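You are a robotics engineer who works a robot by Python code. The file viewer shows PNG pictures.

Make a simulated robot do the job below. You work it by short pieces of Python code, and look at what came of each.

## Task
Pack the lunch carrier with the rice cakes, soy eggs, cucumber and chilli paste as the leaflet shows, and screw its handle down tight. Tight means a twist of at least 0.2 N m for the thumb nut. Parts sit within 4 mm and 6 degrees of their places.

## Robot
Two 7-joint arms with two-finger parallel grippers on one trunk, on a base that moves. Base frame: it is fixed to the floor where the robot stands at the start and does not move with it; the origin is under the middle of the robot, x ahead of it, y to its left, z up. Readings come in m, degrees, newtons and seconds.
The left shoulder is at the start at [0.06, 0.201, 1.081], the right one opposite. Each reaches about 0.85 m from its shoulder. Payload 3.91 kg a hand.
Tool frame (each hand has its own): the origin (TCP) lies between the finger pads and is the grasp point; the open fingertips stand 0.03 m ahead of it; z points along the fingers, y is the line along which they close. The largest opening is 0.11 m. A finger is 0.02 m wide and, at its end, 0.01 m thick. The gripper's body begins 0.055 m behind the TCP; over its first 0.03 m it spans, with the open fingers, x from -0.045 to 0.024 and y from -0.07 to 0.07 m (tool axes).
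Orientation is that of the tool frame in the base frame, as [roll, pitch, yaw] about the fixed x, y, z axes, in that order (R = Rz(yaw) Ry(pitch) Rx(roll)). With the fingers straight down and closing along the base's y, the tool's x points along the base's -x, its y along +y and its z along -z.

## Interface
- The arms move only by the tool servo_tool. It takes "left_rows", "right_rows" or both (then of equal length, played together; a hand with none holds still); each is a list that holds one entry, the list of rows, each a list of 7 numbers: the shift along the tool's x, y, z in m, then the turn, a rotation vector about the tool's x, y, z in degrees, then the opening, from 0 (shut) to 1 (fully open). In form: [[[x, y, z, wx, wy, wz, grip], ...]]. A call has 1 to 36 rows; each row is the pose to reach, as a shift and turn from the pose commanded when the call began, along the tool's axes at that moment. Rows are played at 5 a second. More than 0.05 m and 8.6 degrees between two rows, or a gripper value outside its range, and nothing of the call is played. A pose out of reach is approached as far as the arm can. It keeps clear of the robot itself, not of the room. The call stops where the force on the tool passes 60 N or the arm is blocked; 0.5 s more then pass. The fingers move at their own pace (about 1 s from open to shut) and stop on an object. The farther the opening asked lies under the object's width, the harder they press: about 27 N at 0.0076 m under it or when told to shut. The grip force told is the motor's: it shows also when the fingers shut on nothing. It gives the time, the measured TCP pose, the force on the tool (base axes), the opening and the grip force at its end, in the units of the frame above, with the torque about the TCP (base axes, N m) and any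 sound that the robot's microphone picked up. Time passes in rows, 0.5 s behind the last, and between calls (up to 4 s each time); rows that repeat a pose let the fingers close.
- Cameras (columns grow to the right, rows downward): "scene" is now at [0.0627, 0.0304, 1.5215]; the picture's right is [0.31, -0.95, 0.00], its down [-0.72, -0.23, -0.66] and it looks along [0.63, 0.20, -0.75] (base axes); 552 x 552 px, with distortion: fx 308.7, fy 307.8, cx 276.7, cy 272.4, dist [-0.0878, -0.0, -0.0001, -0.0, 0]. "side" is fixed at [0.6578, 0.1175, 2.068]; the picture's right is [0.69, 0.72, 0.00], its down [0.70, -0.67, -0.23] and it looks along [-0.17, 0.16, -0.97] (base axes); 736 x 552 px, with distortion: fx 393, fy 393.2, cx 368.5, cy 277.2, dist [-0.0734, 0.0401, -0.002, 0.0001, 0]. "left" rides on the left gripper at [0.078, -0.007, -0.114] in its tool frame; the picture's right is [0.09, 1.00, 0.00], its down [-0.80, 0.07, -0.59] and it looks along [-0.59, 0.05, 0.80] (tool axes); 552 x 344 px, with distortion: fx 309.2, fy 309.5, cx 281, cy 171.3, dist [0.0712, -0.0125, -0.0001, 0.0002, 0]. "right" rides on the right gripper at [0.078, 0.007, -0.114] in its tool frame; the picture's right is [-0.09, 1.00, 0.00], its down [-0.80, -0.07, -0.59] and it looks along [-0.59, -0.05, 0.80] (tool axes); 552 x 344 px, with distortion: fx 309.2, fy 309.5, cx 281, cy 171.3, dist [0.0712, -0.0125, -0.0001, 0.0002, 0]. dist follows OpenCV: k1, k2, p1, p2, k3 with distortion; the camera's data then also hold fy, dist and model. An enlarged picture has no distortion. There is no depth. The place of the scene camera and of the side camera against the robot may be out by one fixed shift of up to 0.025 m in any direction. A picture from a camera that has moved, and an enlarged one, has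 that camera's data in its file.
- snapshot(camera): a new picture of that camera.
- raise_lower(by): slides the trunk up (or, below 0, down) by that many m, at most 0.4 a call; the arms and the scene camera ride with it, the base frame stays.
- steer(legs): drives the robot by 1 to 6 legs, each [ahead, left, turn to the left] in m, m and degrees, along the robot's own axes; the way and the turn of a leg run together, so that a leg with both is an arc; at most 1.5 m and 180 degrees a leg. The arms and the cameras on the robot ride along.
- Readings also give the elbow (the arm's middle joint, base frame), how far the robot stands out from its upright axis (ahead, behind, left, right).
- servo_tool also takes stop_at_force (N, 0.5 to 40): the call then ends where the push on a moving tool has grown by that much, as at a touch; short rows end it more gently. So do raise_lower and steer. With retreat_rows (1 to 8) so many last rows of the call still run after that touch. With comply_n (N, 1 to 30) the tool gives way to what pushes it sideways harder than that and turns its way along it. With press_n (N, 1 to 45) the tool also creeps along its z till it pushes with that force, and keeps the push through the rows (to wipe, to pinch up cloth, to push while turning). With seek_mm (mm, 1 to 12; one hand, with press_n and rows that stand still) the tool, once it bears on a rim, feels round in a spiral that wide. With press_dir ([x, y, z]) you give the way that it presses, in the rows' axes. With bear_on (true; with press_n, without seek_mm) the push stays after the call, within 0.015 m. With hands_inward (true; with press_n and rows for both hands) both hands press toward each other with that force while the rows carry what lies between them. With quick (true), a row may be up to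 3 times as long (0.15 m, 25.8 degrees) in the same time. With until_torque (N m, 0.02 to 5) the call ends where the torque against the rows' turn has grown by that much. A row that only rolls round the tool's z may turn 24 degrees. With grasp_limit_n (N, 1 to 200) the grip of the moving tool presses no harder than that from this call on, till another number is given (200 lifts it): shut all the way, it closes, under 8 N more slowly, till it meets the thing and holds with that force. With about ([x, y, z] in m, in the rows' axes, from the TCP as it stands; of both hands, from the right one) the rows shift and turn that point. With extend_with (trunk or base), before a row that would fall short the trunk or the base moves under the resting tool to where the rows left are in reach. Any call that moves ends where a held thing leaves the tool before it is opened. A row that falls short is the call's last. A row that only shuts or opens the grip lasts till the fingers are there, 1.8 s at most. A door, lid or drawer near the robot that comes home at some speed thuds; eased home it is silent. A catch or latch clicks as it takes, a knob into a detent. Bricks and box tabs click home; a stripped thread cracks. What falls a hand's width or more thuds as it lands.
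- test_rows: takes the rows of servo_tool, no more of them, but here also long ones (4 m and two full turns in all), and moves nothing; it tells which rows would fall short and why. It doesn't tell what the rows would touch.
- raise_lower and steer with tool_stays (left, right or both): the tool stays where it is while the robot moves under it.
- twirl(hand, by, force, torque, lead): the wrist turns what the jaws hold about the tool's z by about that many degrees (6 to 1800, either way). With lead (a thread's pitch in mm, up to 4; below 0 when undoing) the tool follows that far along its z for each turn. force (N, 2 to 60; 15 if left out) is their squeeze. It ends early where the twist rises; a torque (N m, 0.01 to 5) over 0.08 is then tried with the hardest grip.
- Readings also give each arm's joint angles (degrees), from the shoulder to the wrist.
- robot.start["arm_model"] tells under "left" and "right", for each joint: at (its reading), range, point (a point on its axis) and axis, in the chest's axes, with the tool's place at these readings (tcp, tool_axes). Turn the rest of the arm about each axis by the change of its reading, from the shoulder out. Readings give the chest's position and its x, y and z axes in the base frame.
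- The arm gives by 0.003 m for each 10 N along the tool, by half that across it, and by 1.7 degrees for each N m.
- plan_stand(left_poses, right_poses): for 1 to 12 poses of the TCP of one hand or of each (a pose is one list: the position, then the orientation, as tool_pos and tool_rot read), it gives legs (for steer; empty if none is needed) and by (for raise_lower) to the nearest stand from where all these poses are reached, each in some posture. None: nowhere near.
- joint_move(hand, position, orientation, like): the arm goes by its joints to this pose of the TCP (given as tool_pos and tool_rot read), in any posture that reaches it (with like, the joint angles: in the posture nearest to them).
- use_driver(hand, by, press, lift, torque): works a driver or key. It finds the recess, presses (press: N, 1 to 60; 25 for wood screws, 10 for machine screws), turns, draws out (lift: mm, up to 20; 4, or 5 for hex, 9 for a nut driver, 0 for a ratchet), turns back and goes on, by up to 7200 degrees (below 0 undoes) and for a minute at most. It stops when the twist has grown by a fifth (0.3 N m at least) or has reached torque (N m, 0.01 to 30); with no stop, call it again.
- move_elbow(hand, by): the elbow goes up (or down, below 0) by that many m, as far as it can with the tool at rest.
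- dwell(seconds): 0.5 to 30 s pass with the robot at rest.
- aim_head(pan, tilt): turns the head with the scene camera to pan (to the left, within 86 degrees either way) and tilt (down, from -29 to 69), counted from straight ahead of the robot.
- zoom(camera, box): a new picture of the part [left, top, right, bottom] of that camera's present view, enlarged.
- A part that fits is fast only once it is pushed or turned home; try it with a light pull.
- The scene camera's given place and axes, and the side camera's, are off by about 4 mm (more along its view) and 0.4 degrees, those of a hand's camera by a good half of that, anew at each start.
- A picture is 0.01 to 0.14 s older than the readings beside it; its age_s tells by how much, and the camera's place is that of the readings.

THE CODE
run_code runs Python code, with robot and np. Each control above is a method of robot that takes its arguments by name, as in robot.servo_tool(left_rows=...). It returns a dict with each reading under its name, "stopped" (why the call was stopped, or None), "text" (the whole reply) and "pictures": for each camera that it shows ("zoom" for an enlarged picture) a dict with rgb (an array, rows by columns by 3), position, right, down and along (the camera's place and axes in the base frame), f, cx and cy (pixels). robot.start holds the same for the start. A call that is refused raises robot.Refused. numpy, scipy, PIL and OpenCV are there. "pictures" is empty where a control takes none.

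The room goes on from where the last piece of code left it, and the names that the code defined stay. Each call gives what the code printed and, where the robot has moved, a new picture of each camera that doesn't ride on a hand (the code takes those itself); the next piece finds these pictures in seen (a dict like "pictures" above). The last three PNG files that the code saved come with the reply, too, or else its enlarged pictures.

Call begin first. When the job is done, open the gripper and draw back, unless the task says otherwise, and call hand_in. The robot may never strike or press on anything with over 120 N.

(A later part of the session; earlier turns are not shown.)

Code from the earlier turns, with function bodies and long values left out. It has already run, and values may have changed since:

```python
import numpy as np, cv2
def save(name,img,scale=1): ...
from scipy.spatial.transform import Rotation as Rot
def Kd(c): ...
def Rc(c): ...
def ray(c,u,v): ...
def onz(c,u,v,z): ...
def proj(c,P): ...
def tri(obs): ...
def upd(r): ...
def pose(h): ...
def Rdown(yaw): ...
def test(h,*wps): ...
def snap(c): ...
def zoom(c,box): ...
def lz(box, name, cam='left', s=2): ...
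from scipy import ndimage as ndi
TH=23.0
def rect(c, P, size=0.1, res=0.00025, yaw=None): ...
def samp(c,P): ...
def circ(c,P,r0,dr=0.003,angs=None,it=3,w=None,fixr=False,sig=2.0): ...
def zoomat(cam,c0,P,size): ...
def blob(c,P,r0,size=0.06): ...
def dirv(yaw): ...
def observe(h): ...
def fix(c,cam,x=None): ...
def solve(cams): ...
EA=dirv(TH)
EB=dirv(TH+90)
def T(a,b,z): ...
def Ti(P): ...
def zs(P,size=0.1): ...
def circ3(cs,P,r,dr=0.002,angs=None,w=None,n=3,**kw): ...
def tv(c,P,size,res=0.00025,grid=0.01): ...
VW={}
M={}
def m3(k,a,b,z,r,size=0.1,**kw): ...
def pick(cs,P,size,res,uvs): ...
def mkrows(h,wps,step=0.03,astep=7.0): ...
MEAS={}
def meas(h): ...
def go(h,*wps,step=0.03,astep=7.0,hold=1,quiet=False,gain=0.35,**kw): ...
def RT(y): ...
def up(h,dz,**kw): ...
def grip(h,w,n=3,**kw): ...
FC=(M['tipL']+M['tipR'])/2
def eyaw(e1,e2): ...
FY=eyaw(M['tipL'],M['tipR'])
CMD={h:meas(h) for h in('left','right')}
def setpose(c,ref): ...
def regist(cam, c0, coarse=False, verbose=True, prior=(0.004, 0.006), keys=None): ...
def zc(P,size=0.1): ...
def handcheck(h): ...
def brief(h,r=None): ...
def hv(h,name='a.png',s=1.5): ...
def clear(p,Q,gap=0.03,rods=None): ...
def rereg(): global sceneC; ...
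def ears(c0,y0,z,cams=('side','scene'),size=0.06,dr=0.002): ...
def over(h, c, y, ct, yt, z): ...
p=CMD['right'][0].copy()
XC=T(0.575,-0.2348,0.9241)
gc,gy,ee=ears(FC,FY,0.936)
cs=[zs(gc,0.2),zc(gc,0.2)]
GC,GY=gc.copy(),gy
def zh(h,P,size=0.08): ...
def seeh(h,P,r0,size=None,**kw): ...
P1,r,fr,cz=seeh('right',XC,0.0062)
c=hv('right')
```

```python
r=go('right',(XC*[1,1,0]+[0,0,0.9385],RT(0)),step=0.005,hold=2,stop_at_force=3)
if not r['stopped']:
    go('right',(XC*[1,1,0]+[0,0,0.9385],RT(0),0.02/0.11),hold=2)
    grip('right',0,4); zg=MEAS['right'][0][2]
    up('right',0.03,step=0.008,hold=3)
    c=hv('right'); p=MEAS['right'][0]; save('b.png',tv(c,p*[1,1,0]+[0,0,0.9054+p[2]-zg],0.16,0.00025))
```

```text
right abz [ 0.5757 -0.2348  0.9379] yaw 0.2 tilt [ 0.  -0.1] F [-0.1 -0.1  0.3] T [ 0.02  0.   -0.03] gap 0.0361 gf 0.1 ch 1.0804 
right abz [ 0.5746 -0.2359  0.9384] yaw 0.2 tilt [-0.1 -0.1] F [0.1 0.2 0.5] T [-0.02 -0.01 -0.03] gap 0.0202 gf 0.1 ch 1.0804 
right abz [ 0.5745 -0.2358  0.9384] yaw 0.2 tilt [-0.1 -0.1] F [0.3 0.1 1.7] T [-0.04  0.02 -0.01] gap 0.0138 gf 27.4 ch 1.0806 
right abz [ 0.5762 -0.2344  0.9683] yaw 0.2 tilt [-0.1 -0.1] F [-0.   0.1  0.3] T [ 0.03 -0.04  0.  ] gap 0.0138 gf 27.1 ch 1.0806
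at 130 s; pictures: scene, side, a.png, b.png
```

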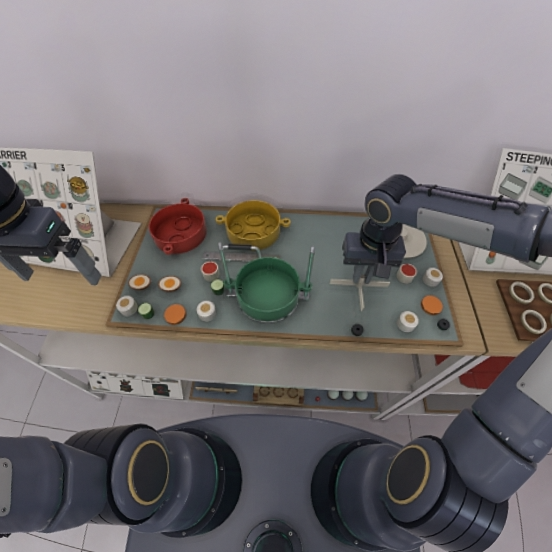

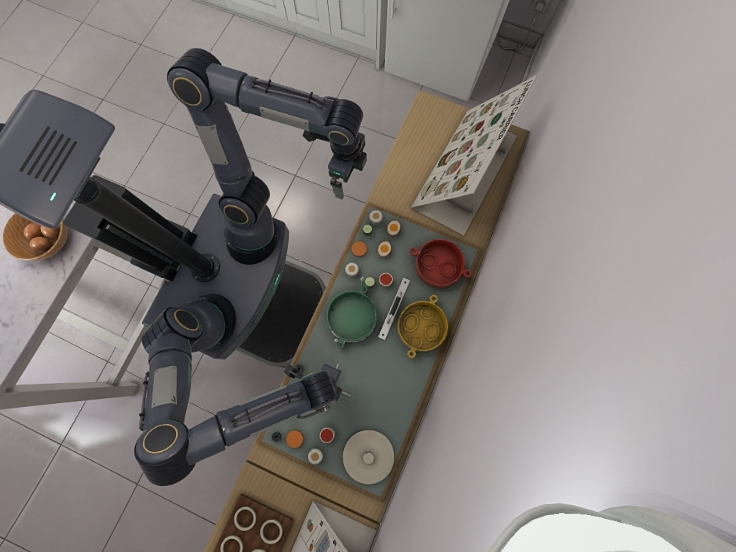

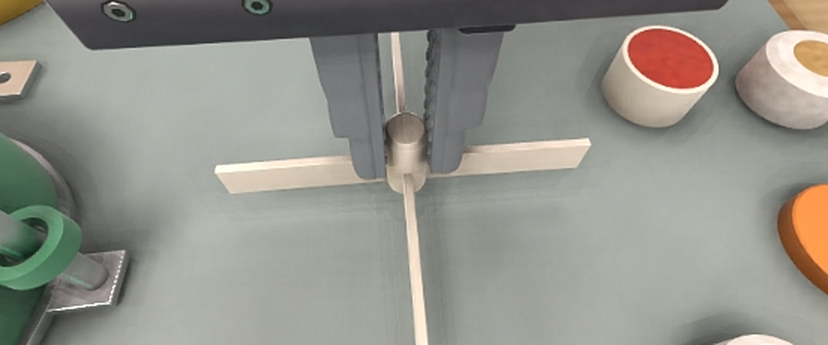

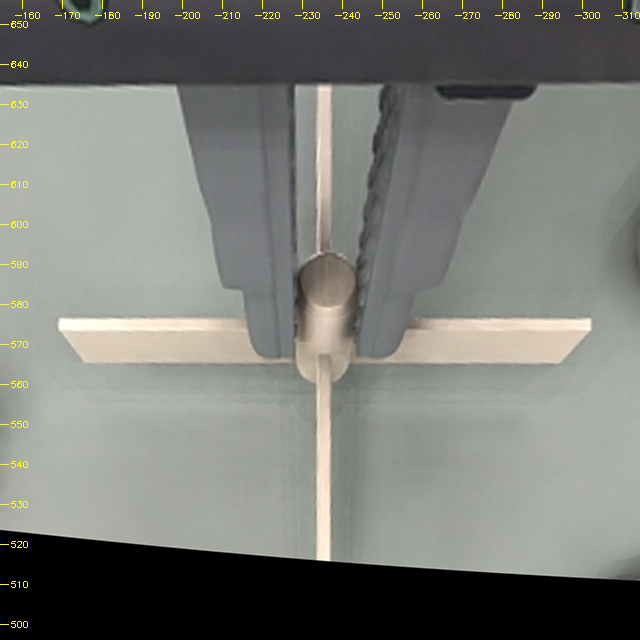

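```python
def Z(P,z): return np.array([P[0],P[1],z],float)
print(clear(Z(GC,0.947),RT(GY),0.03))
go('right',(Z(CMD['right'][0],1.145),),step=0.025)
go('right',(Z(GC,1.145),RT(GY)),step=0.02,hold=2)
go('right',(Z(GC,1.11),RT(GY)),step=0.015,hold=1)
go('right',(Z(GC,0.998),RT(GY)),step=0.005,hold=2,stop_at_force=4)
rereg()
p=MEAS['right'][0]; zb=p[2]-0.033
c=hv('right'); cs=[zs(Z(GC,zb),0.2),zc(Z(GC,zb),0.2),c]
save('b.png',np.hstack([tv(c,Z(GC,zb),0.16,0.0003) for c in cs]))
```

```text
(np.float64(0.0101), 'body')
right abz [ 0.5748 -0.2361  1.145 ] yaw 0.0 tilt [-0.1  0. ] F [ 0.7 -0.2 -0.2] T [0.03 0.01 0.01] gap 0.0138 gf 27.5 ch 1.0798 
right abz [ 0.5541 -0.028   1.1448] yaw 0.6 tilt [0.1 0.2] F [ 0.3 -0.  -0.3] T [-0.   -0.01  0.01] gap 0.0138 gf 27.4 ch 1.0799 
right abz [ 0.5562 -0.0287  1.1109] yaw 0.6 tilt [0.1 0.1] F [ 0.  -0.7 -0.8] T [0.02 0.01 0.  ] gap 0.0138 gf 26.8 ch 1.0799 
right abz [ 0.5546 -0.0294  0.9987] yaw 1.1 tilt [0.2 0.1] F [-0.3 -0.3 -0.4] T [-0.01  0.    0.  ] gap 0.0138 gf 27.2 ch 1.0802 
reg scene 15 shift [-1.   0.1 -0. ] rot [ 0.03  0.03 -0.02] rms 0.15
at 142 s; pictures: scene, side, a.png, b.png
```

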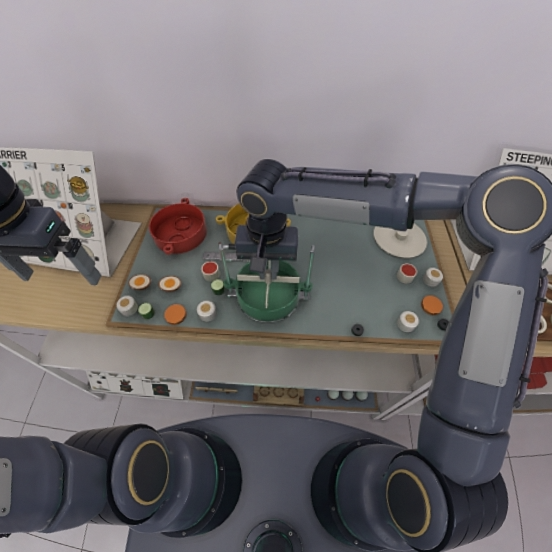

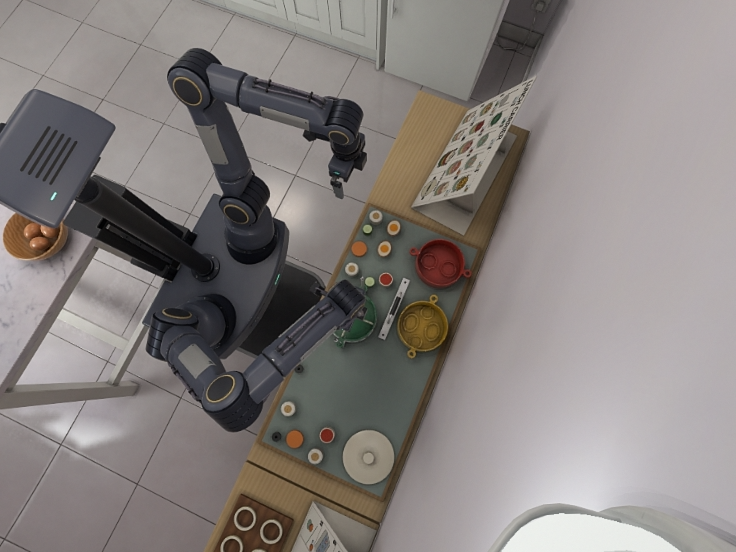

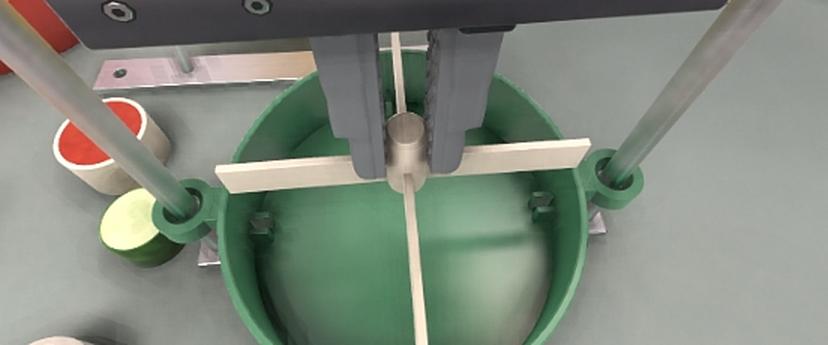

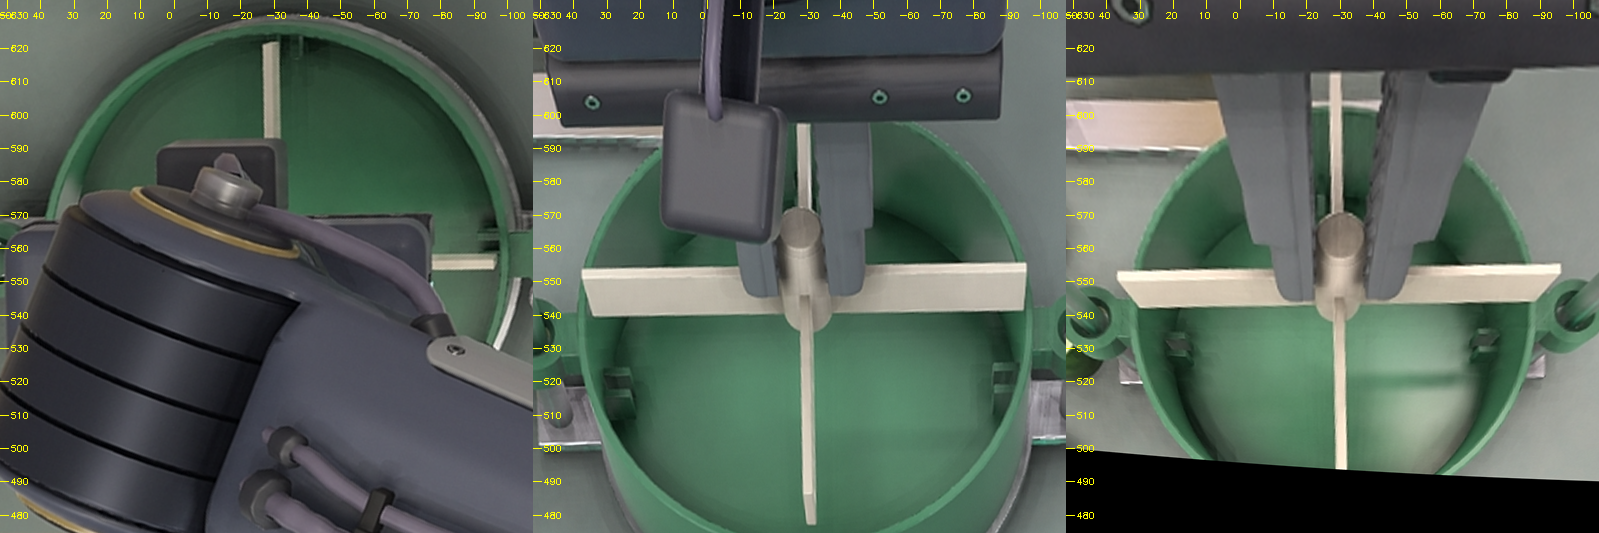

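```python
def nudge(h,da=0,db=0,dz=0,dyaw=0,**kw):
    p,Q=CMD[h]; kw.setdefault('gain',0); kw.setdefault('step',0.005)
    return go(h,(p+T(da,db,dz),Rot.from_euler('z',dyaw,degrees=True)*Q),**kw)
nudge('right',0,0.0018,0,0)
nudge('right',dz=-0.035,stop_at_force=3,hold=2)
rereg()
p=MEAS['right'][0]; zb=p[2]-0.0335
cs=[zs(Z(GC,zb),0.18),zc(Z(GC,zb),0.18),zh('right',Z(GC,zb),0.12)]
save('a.png',np.hstack([tv(c,Z(GC,zb),0.16,0.0003) for c in cs]))
tiles=[]
for an in(0,90,270):
    P=Z(GC+0.064*dirv(TH+GY+an),0.910); tiles.append(np.vstack([tv(f,P,0.04,0.00012,0.005) for f in(zs(P,0.05),zc(P,0.05),zh('right',P,0.05))]))
save('b.png',np.hstack(tiles))
```

```text
right abz [ 0.5556 -0.0278  0.9982] yaw 1.1 tilt [0.2 0.1] F [-0.6  0.7  0.3] T [-0.01 -0.02  0.02] gap 0.0138 gf 26.6 ch 1.0802 
right abz [ 0.5545 -0.026   0.9626] yaw 1.1 tilt [0.2 0.1] F [ 0.  -0.3 -0.5] T [0.01 0.01 0.  ] gap 0.0138 gf 27.3 ch 1.0802 
reg scene 15 shift [ 0.3  0.1 -0. ] rot [ 0.   -0.02  0.  ] rms 0.16
at 144 s; pictures: scene, side, a.png, b.png
```

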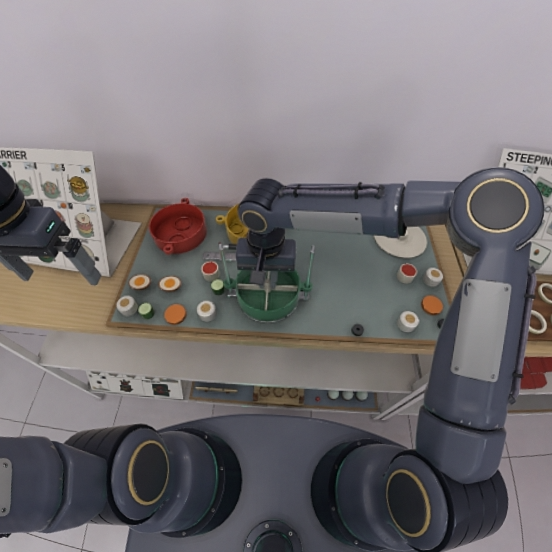

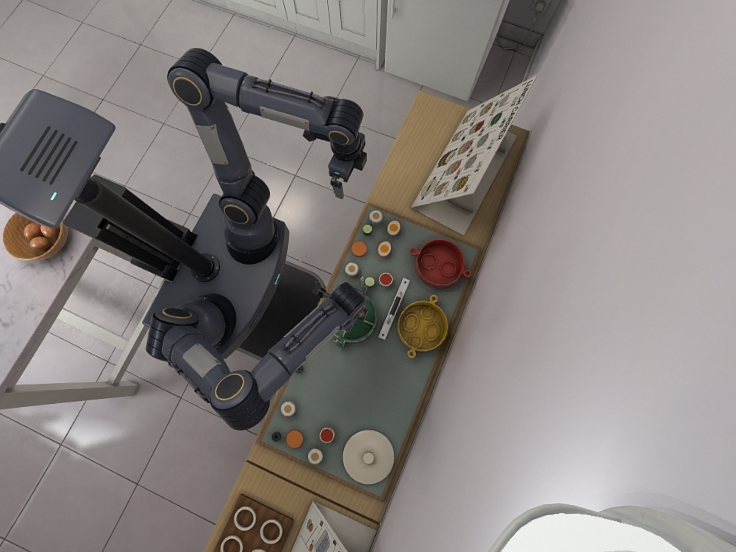

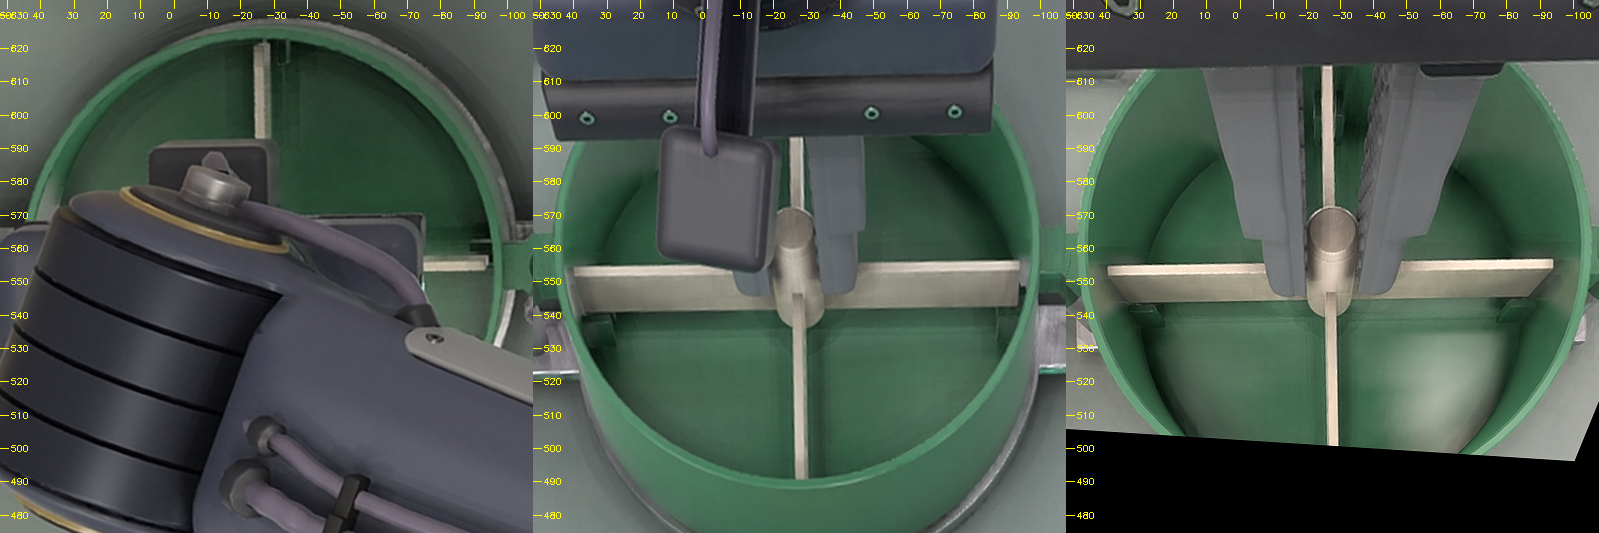

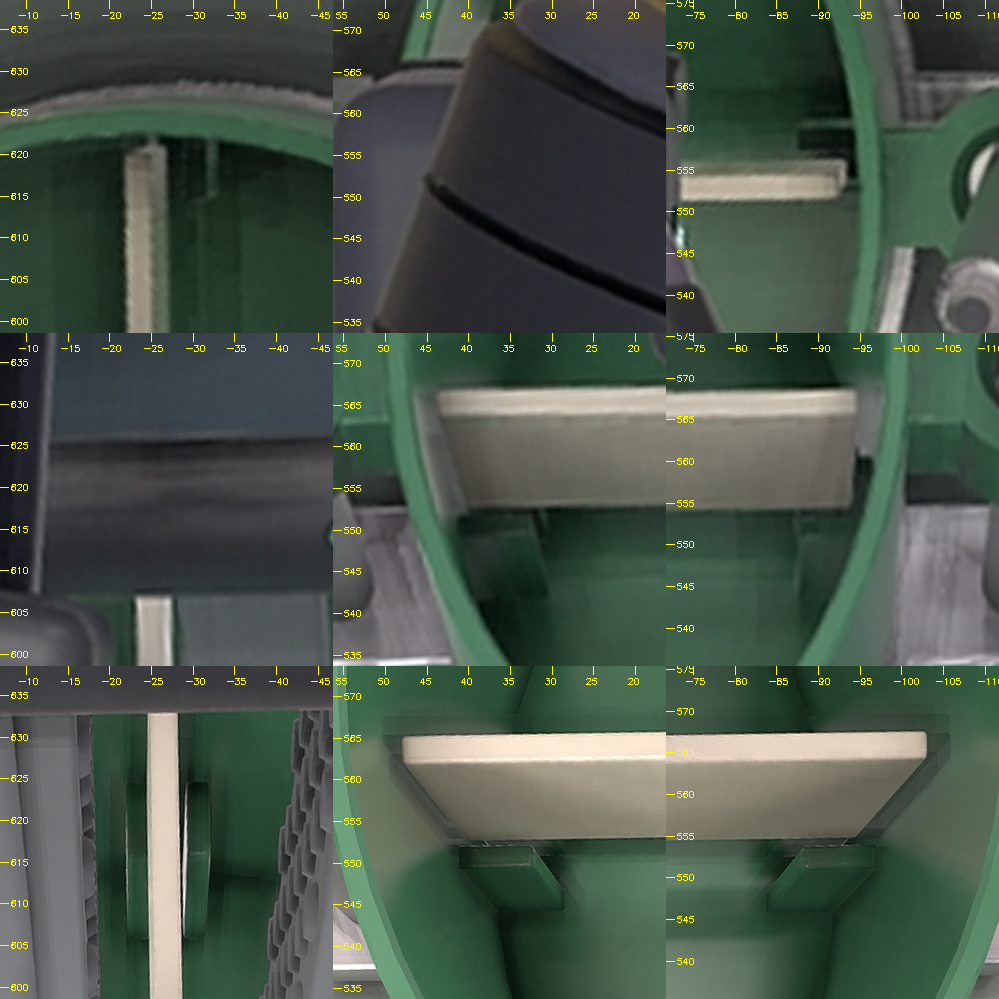

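```python
nudge('right',0,-0.0005,0,-0.2)
r=nudge('right',dz=-0.018,step=0.001,stop_at_force=3,hold=2)
p=MEAS['right'][0]; zb=p[2]-0.0335
cs=[zs(Z(GC,zb),0.18),zc(Z(GC,zb),0.18),zh('right',Z(GC,zb),0.12)]
save('a.png',np.hstack([tv(c,Z(GC,zb),0.16,0.0003) for c in cs]))
```

```text
right abz [ 0.5548 -0.0263  0.9633] yaw 0.5 tilt [-0.   0.1] F [0.4 1.4 0.4] T [-0.01  0.02  0.  ] gap 0.0138 gf 27.1 ch 1.0802 
right abz [ 0.5543 -0.0282  0.9629] yaw 0.5 tilt [0.1 0.1] F [ 0.1 -0.6 -0.3] T [-0.04 -0.03  0.03] gap 0.0138 gf 27.2 ch 1.0801 STOP stopped in row 4 (right hand): the force on the tool changed by as much as was asked; the commanded pose now lies on the row's line, as far along as the tool got
at 146 s; pictures: scene, side, a.png
```

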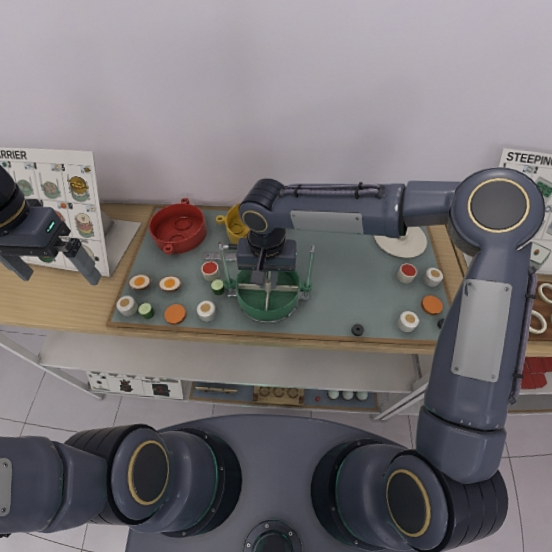

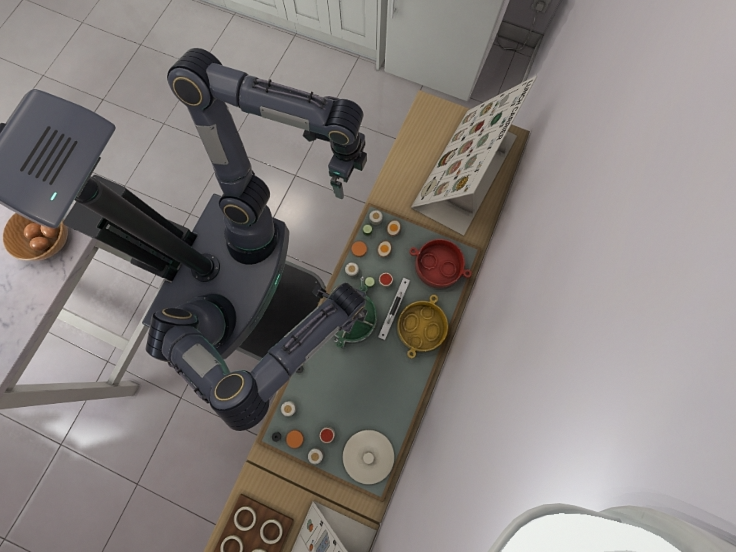

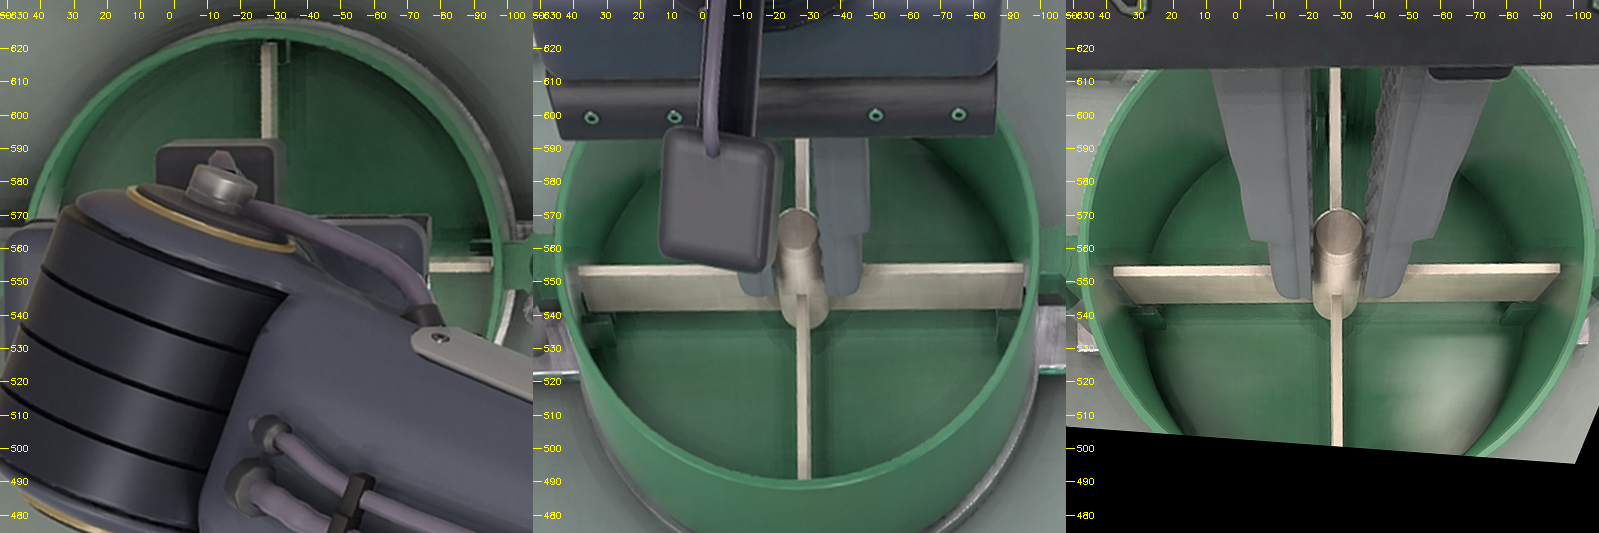

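```python
def edge(c,P,d,span=0.003,along=None,L=0.004,sign=0,w=(1,1,1)):
    # offset along d of the strongest brightness edge near P
    t=np.arange(-span,span,0.00005); al=np.zeros(3) if along is None else along
    G=np.array(P)+t[None,:,None]*d+np.linspace(-L,L,15)[:,None,None]*al
    v=(samp(c,G)@np.array(w,float)).mean(0); g=ndi.gaussian_filter1d(v,4,order=1,mode='nearest')
    g=np.abs(g) if sign==0 else g*sign
    return t[g.argmax()]
def blades():
    zb=MEAS['right'][0][2]-0.0335; u=dirv(TH+GY); v=dirv(TH+GY+90)
    P=Z(GC+0.058*u,zb); c=zs(P,0.05); far=edge(c,P+0.0015*v,v,along=u,sign=-1,w=(1,0,1))-0.0000
    tipf=edge(c,Z(GC+0.067*u+far*v,zb),u,along=v,L=0.0007,sign=-1,w=(1,0,1))
    P=Z(GC-0.058*v,zb); c=zs(P,0.05); rt=-edge(c,P-0.0015*u,-u,along=v,sign=-1,w=(1,0,1))
    tipr=-edge(c,Z(GC-0.067*v+rt*u,zb),-v,along=u,L=0.0007,sign=-1,w=(1,0,1))
    print('far blade b %.2f tip a %.2f | right blade a %.2f tip b %.2f (mm)'%(far*1e3,tipf*1e3,rt*1e3,tipr*1e3))
blades()
nudge('right',0,0.0005,0.001,0); blades()
```

```text
far blade b -0.90 tip a 0.15 | right blade a -0.90 tip b -1.00 (mm)
right abz [ 0.5548 -0.0281  0.9624] yaw 0.5 tilt [-0.   0.1] F [-0.1  0.1 -0.7] T [ 0.06  0.03 -0.04] gap 0.0138 gf 27.4 ch 1.0802 
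far blade b -0.20 tip a 0.05 | right blade a -1.05 tip b -0.40 (mm)
at 147 s; pictures: scene, side, 607_zoom.png, 610_zoom.png, 611_zoom.png
```

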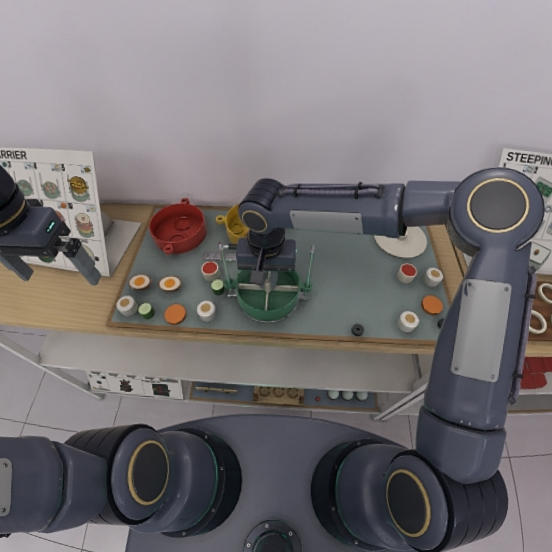

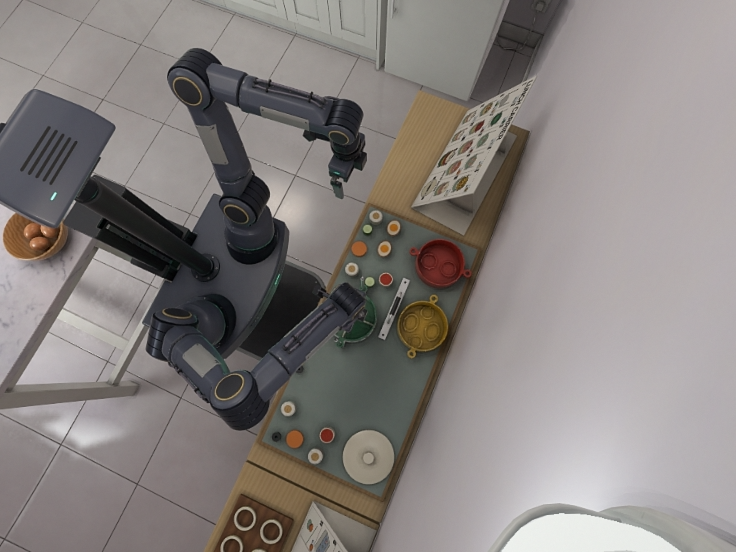

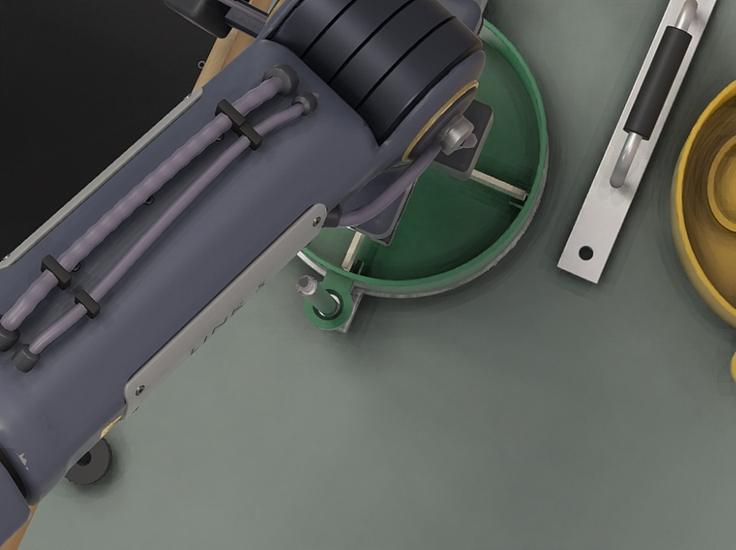

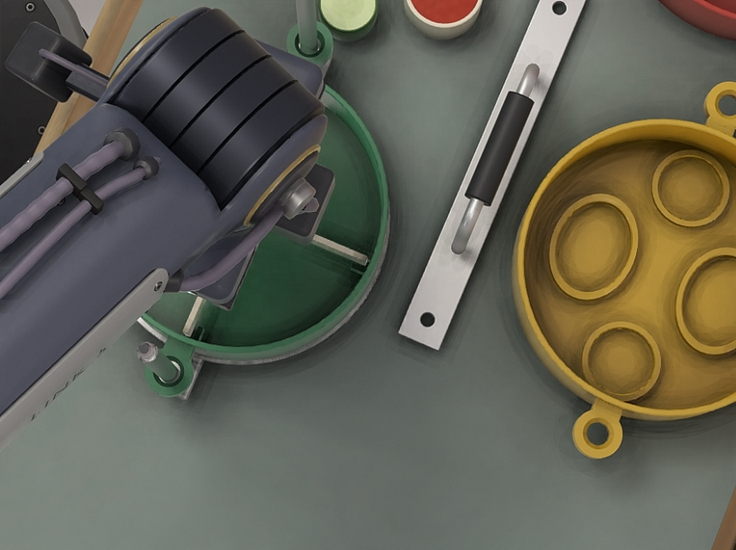

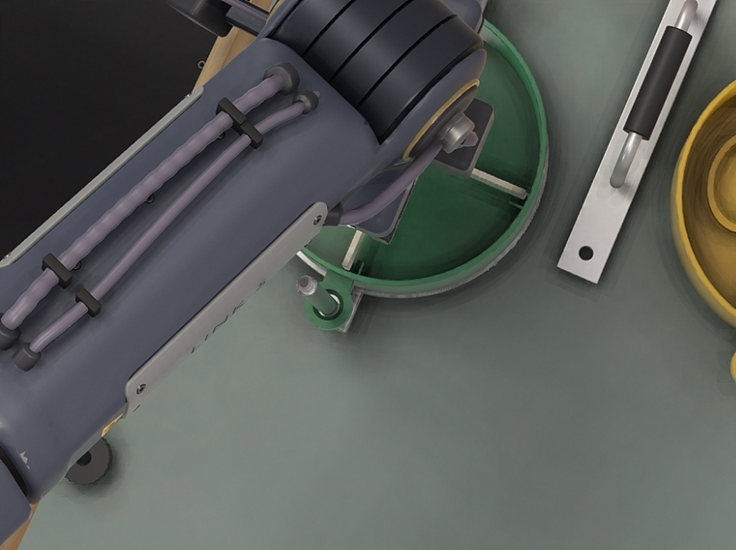

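```python
c=VW['cross'][1]; X0=Z(XC,0.9054)
for nm,u,v in(('far',EA,EB),('right',-EB,EA),('near',-EA,-EB),('left',EB,-EA)):
    print(nm,'tip %.2f'%(67+1e3*edge(c,X0+0.067*u,u,along=v,L=0.0007,sign=-1,w=(1,0,1))),'edges %.2f %.2f'%(1.5+1e3*edge(c,X0+0.058*u+0.0015*v,v,along=u,sign=-1,w=(1,0,1)),1.5+1e3*edge(c,X0+0.058*u-0.0015*v,-v,along=u,sign=-1,w=(1,0,1))))
tiles=[]
for an in(0,90,270):
    P=Z(GC+0.064*dirv(TH+GY+an),0.912); tiles.append(np.vstack([tv(f,P,0.03,0.00009,0.005) for f in(zc(P,0.05),zh('right',P,0.04))]))
save('b.png',np.hstack(tiles))
```

```text
far tip 67.10 edges 1.55 1.35
right tip 66.70 edges 1.50 1.40
near tip 66.75 edges 1.15 1.70
left tip 67.10 edges 1.25 1.55
at 147 s; pictures: b.png
```

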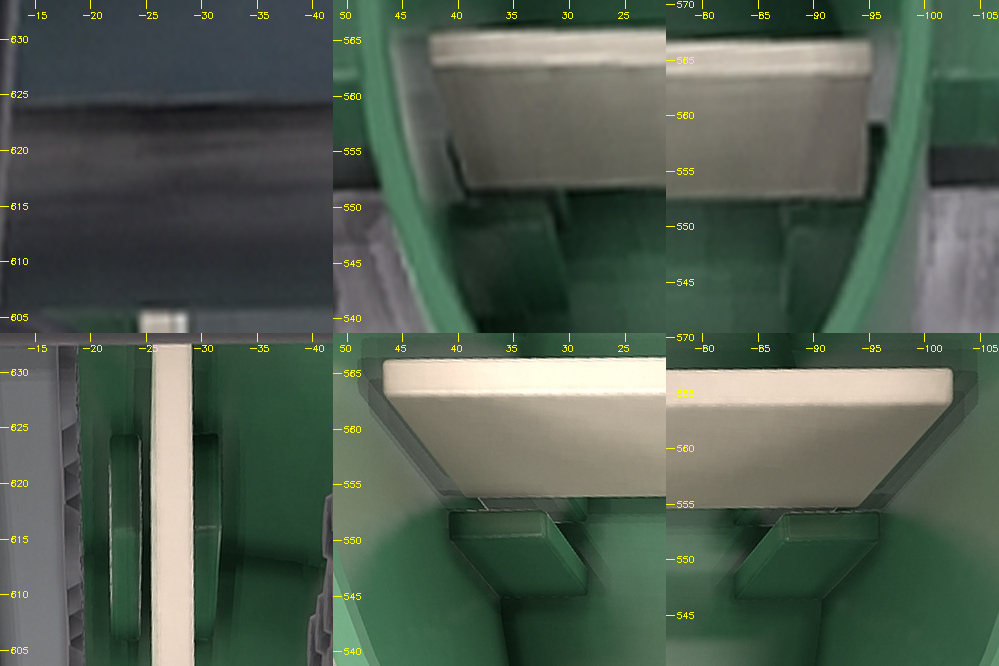

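```python
nudge('right',0.0003,0.0002,0,0.1); blades()
r=nudge('right',dz=-0.018,step=0.001,stop_at_force=3,hold=2); blades()
p=MEAS['right'][0]; zb=p[2]-0.0335
cs=[zs(Z(GC,zb),0.18),zc(Z(GC,zb),0.18),zh('right',Z(GC,zb),0.12)]
save('a.png',np.hstack([tv(c,Z(GC,zb),0.16,0.0003) for c in cs]))
```

```text
right abz [ 0.5543 -0.0275  0.963 ] yaw 0.5 tilt [-0.   0.1] F [ 0.3 -0.8 -0.5] T [-0.04 -0.01  0.02] gap 0.0138 gf 27.4 ch 1.0802 
far blade b 0.10 tip a 0.00 | right blade a -0.95 tip b -0.15 (mm)
right abz [ 0.5548 -0.0281  0.9628] yaw 0.5 tilt [-0.   0.1] F [-1.2 -0.1 -0.1] T [ 0.01 -0.    0.  ] gap 0.0138 gf 27.5 ch 1.0801 STOP stopped in row 4 (right hand): the force on the tool changed by as much as was asked; the commanded pose now lies on the row's line, as far along as the tool got
far blade b -0.15 tip a -1.15 | right blade a -1.10 tip b -0.40 (mm)
at 149 s; pictures: scene, side, a.png
```

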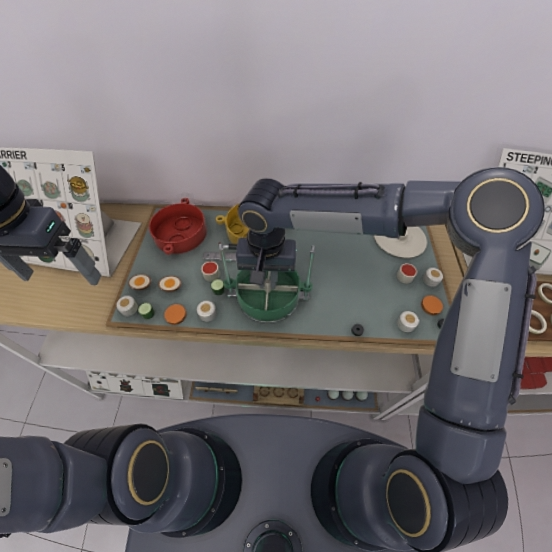

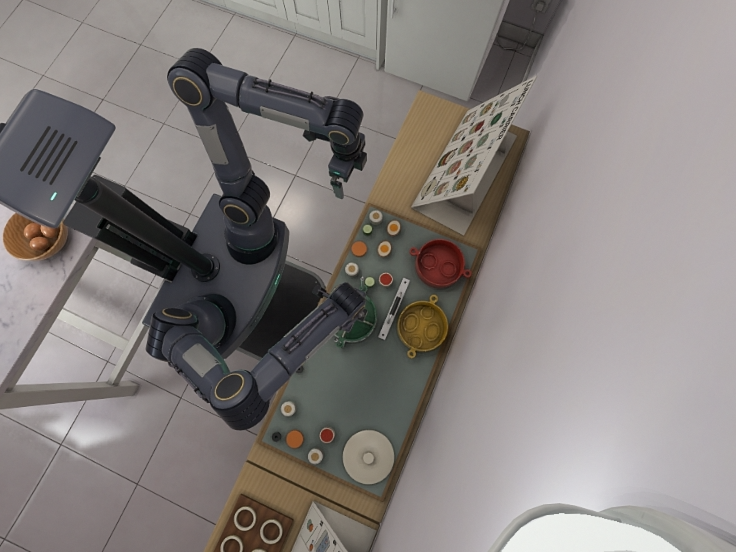

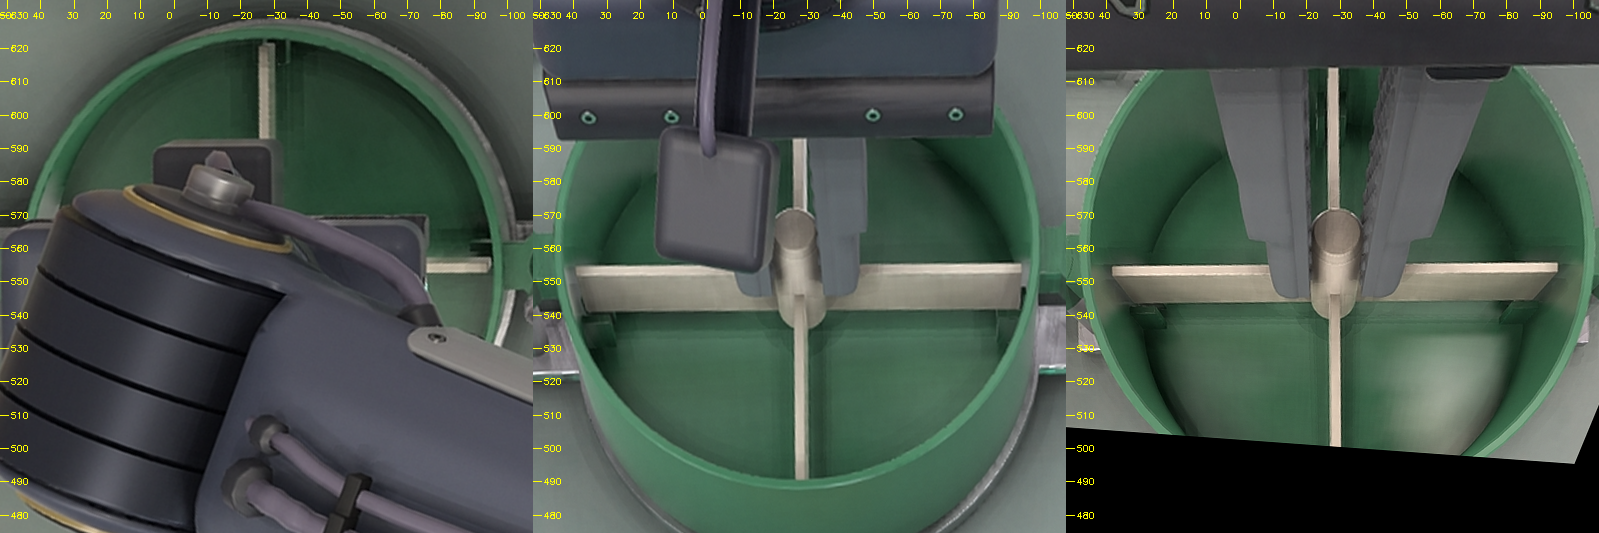

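```python
nudge('right',0.001,0.0002,0.001,0.0); blades()
tiles=[]
for an in(0,90,270):
    P=Z(GC+0.064*dirv(TH+GY+an),0.912); tiles.append(tv(zh('right',P,0.04),P,0.03,0.00009,0.005))
save('b.png',np.hstack(tiles))
```

```text
right abz [ 0.5559 -0.0267  0.9634] yaw 0.5 tilt [-0.   0.1] F [-0.3  0.1 -0.7] T [-0.01 -0.02 -0.03] gap 0.0138 gf 27.0 ch 1.0802 
far blade b 0.65 tip a 0.95 | right blade a 0.25 tip b 0.40 (mm)
at 149 s; pictures: scene, side, b.png
```

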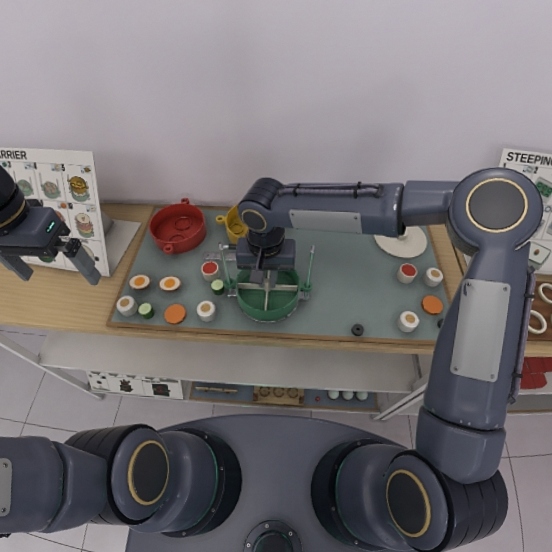

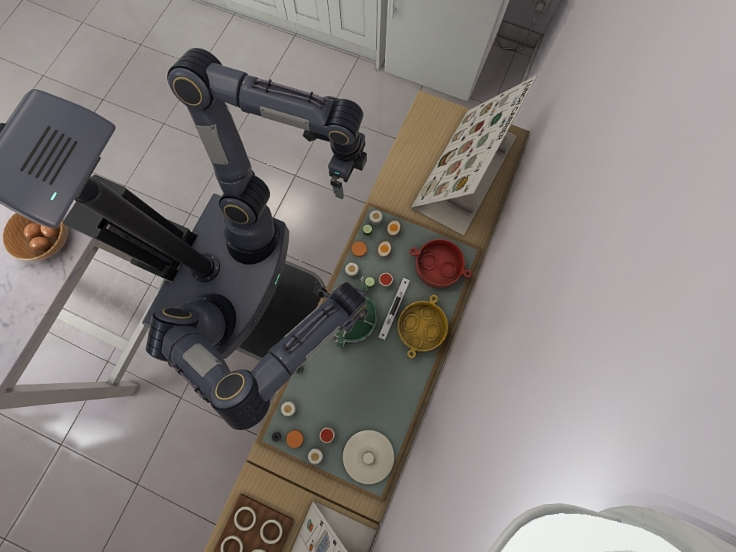

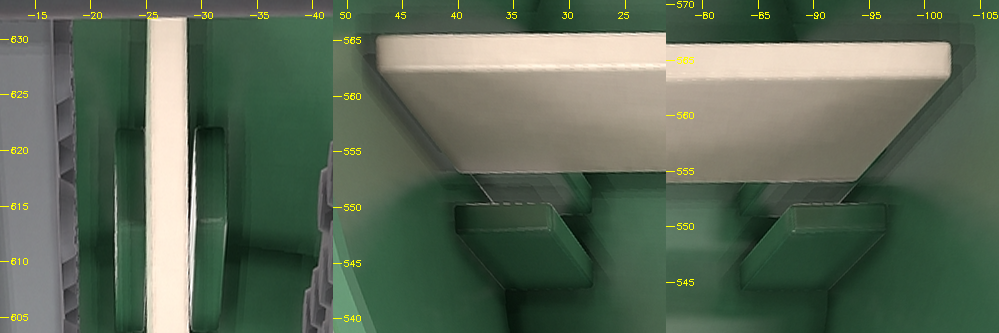

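```python
nudge('right',-0.0003,0,0,0.15); blades()
r=nudge('right',dz=-0.018,step=0.001,stop_at_force=3,hold=2); blades()
p=MEAS['right'][0]; zb=p[2]-0.0335
cs=[zs(Z(GC,zb),0.18),zc(Z(GC,zb),0.18),zh('right',Z(GC,zb),0.12)]
save('a.png',np.hstack([tv(c,Z(GC,zb),0.16,0.0003) for c in cs]))
```

```text
right abz [ 0.5549 -0.026   0.9635] yaw 1.0 tilt [ 0. -0.] F [-0.4  0.3  0.2] T [0.04 0.   0.01] gap 0.0138 gf 27.5 ch 1.0802 
far blade b 1.30 tip a 0.70 | right blade a 0.25 tip b 0.50 (mm)
right abz [ 0.5553 -0.0264  0.9628] yaw 1.0 tilt [ 0. -0.] F [ 1.   0.6 -1.1] T [-0.04  0.02  0.01] gap 0.0138 gf 27.0 ch 1.0801 STOP stopped in row 3 (right hand): the force on the tool changed by as much as was asked; the commanded pose now lies on the row's line, as far along as the tool got
far blade b 1.25 tip a 0.60 | right blade a 0.05 tip b 0.40 (mm)
at 151 s; pictures: scene, side, a.png
```

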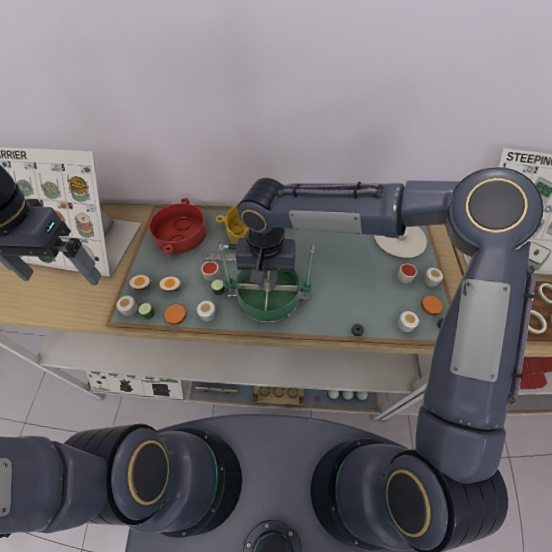

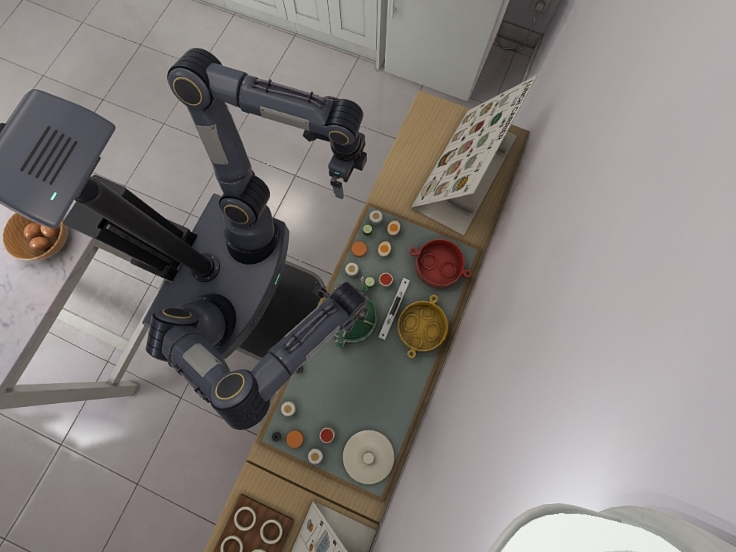

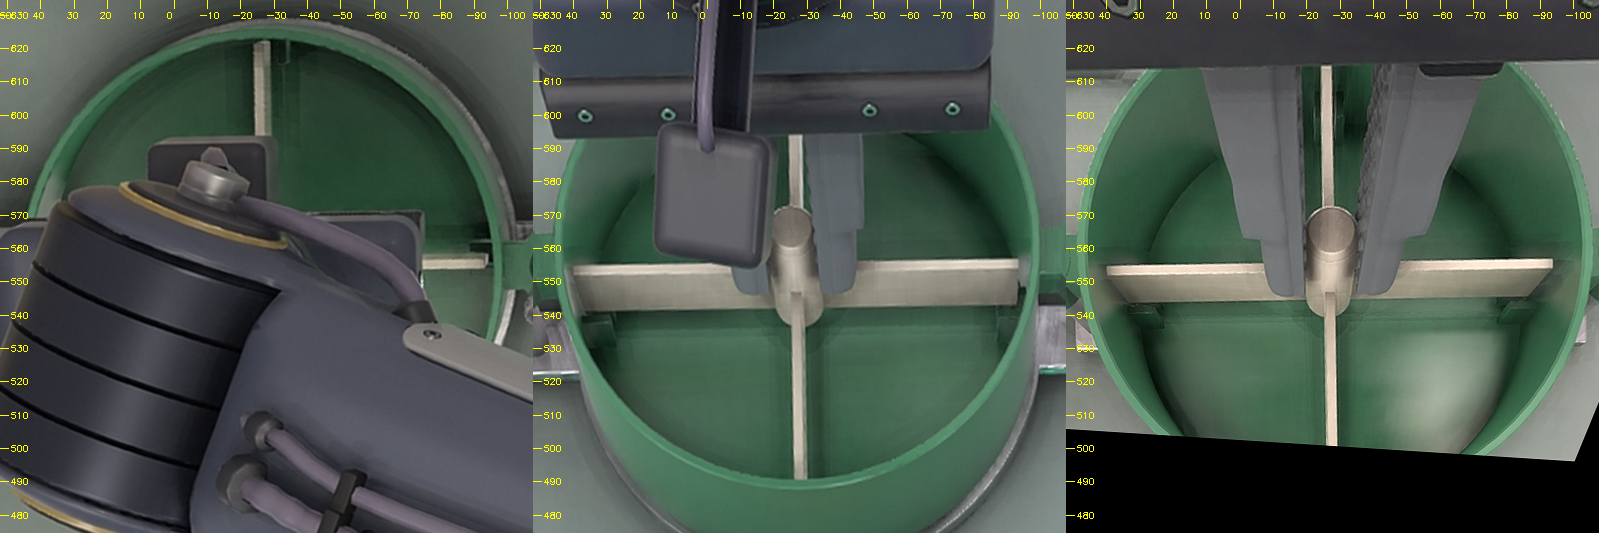

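```python
nudge('right',0,-0.0007,0.0005,0); blades()
r=nudge('right',dz=-0.018,step=0.001,stop_at_force=3,hold=2); blades()
p=MEAS['right'][0]; zb=p[2]-0.0335
cs=[zs(Z(GC,zb),0.18),zc(Z(GC,zb),0.18),zh('right',Z(GC,zb),0.12)]
save('a.png',np.hstack([tv(c,Z(GC,zb),0.16,0.0003) for c in cs]))
```

```text
right abz [ 0.5553 -0.0267  0.9631] yaw 1.0 tilt [ 0. -0.] F [-1.3  0.2 -1. ] T [-0.03  0.02  0.  ] gap 0.0138 gf 27.1 ch 1.0802 
far blade b 1.10 tip a 0.60 | right blade a 0.10 tip b 0.30 (mm)
right abz [ 0.5548 -0.027   0.9631] yaw 1.0 tilt [ 0. -0.] F [ 0.7  0.3 -0.3] T [-0.02 -0.03  0.04] gap 0.0138 gf 27.3 ch 1.0801 STOP stopped in row 3 (right hand): the force on the tool changed by as much as was asked; the commanded pose now lies on the row's line, as far along as the tool got
far blade b 0.25 tip a 0.65 | right blade a 0.15 tip b -0.45 (mm)
at 153 s; pictures: scene, side, a.png
```

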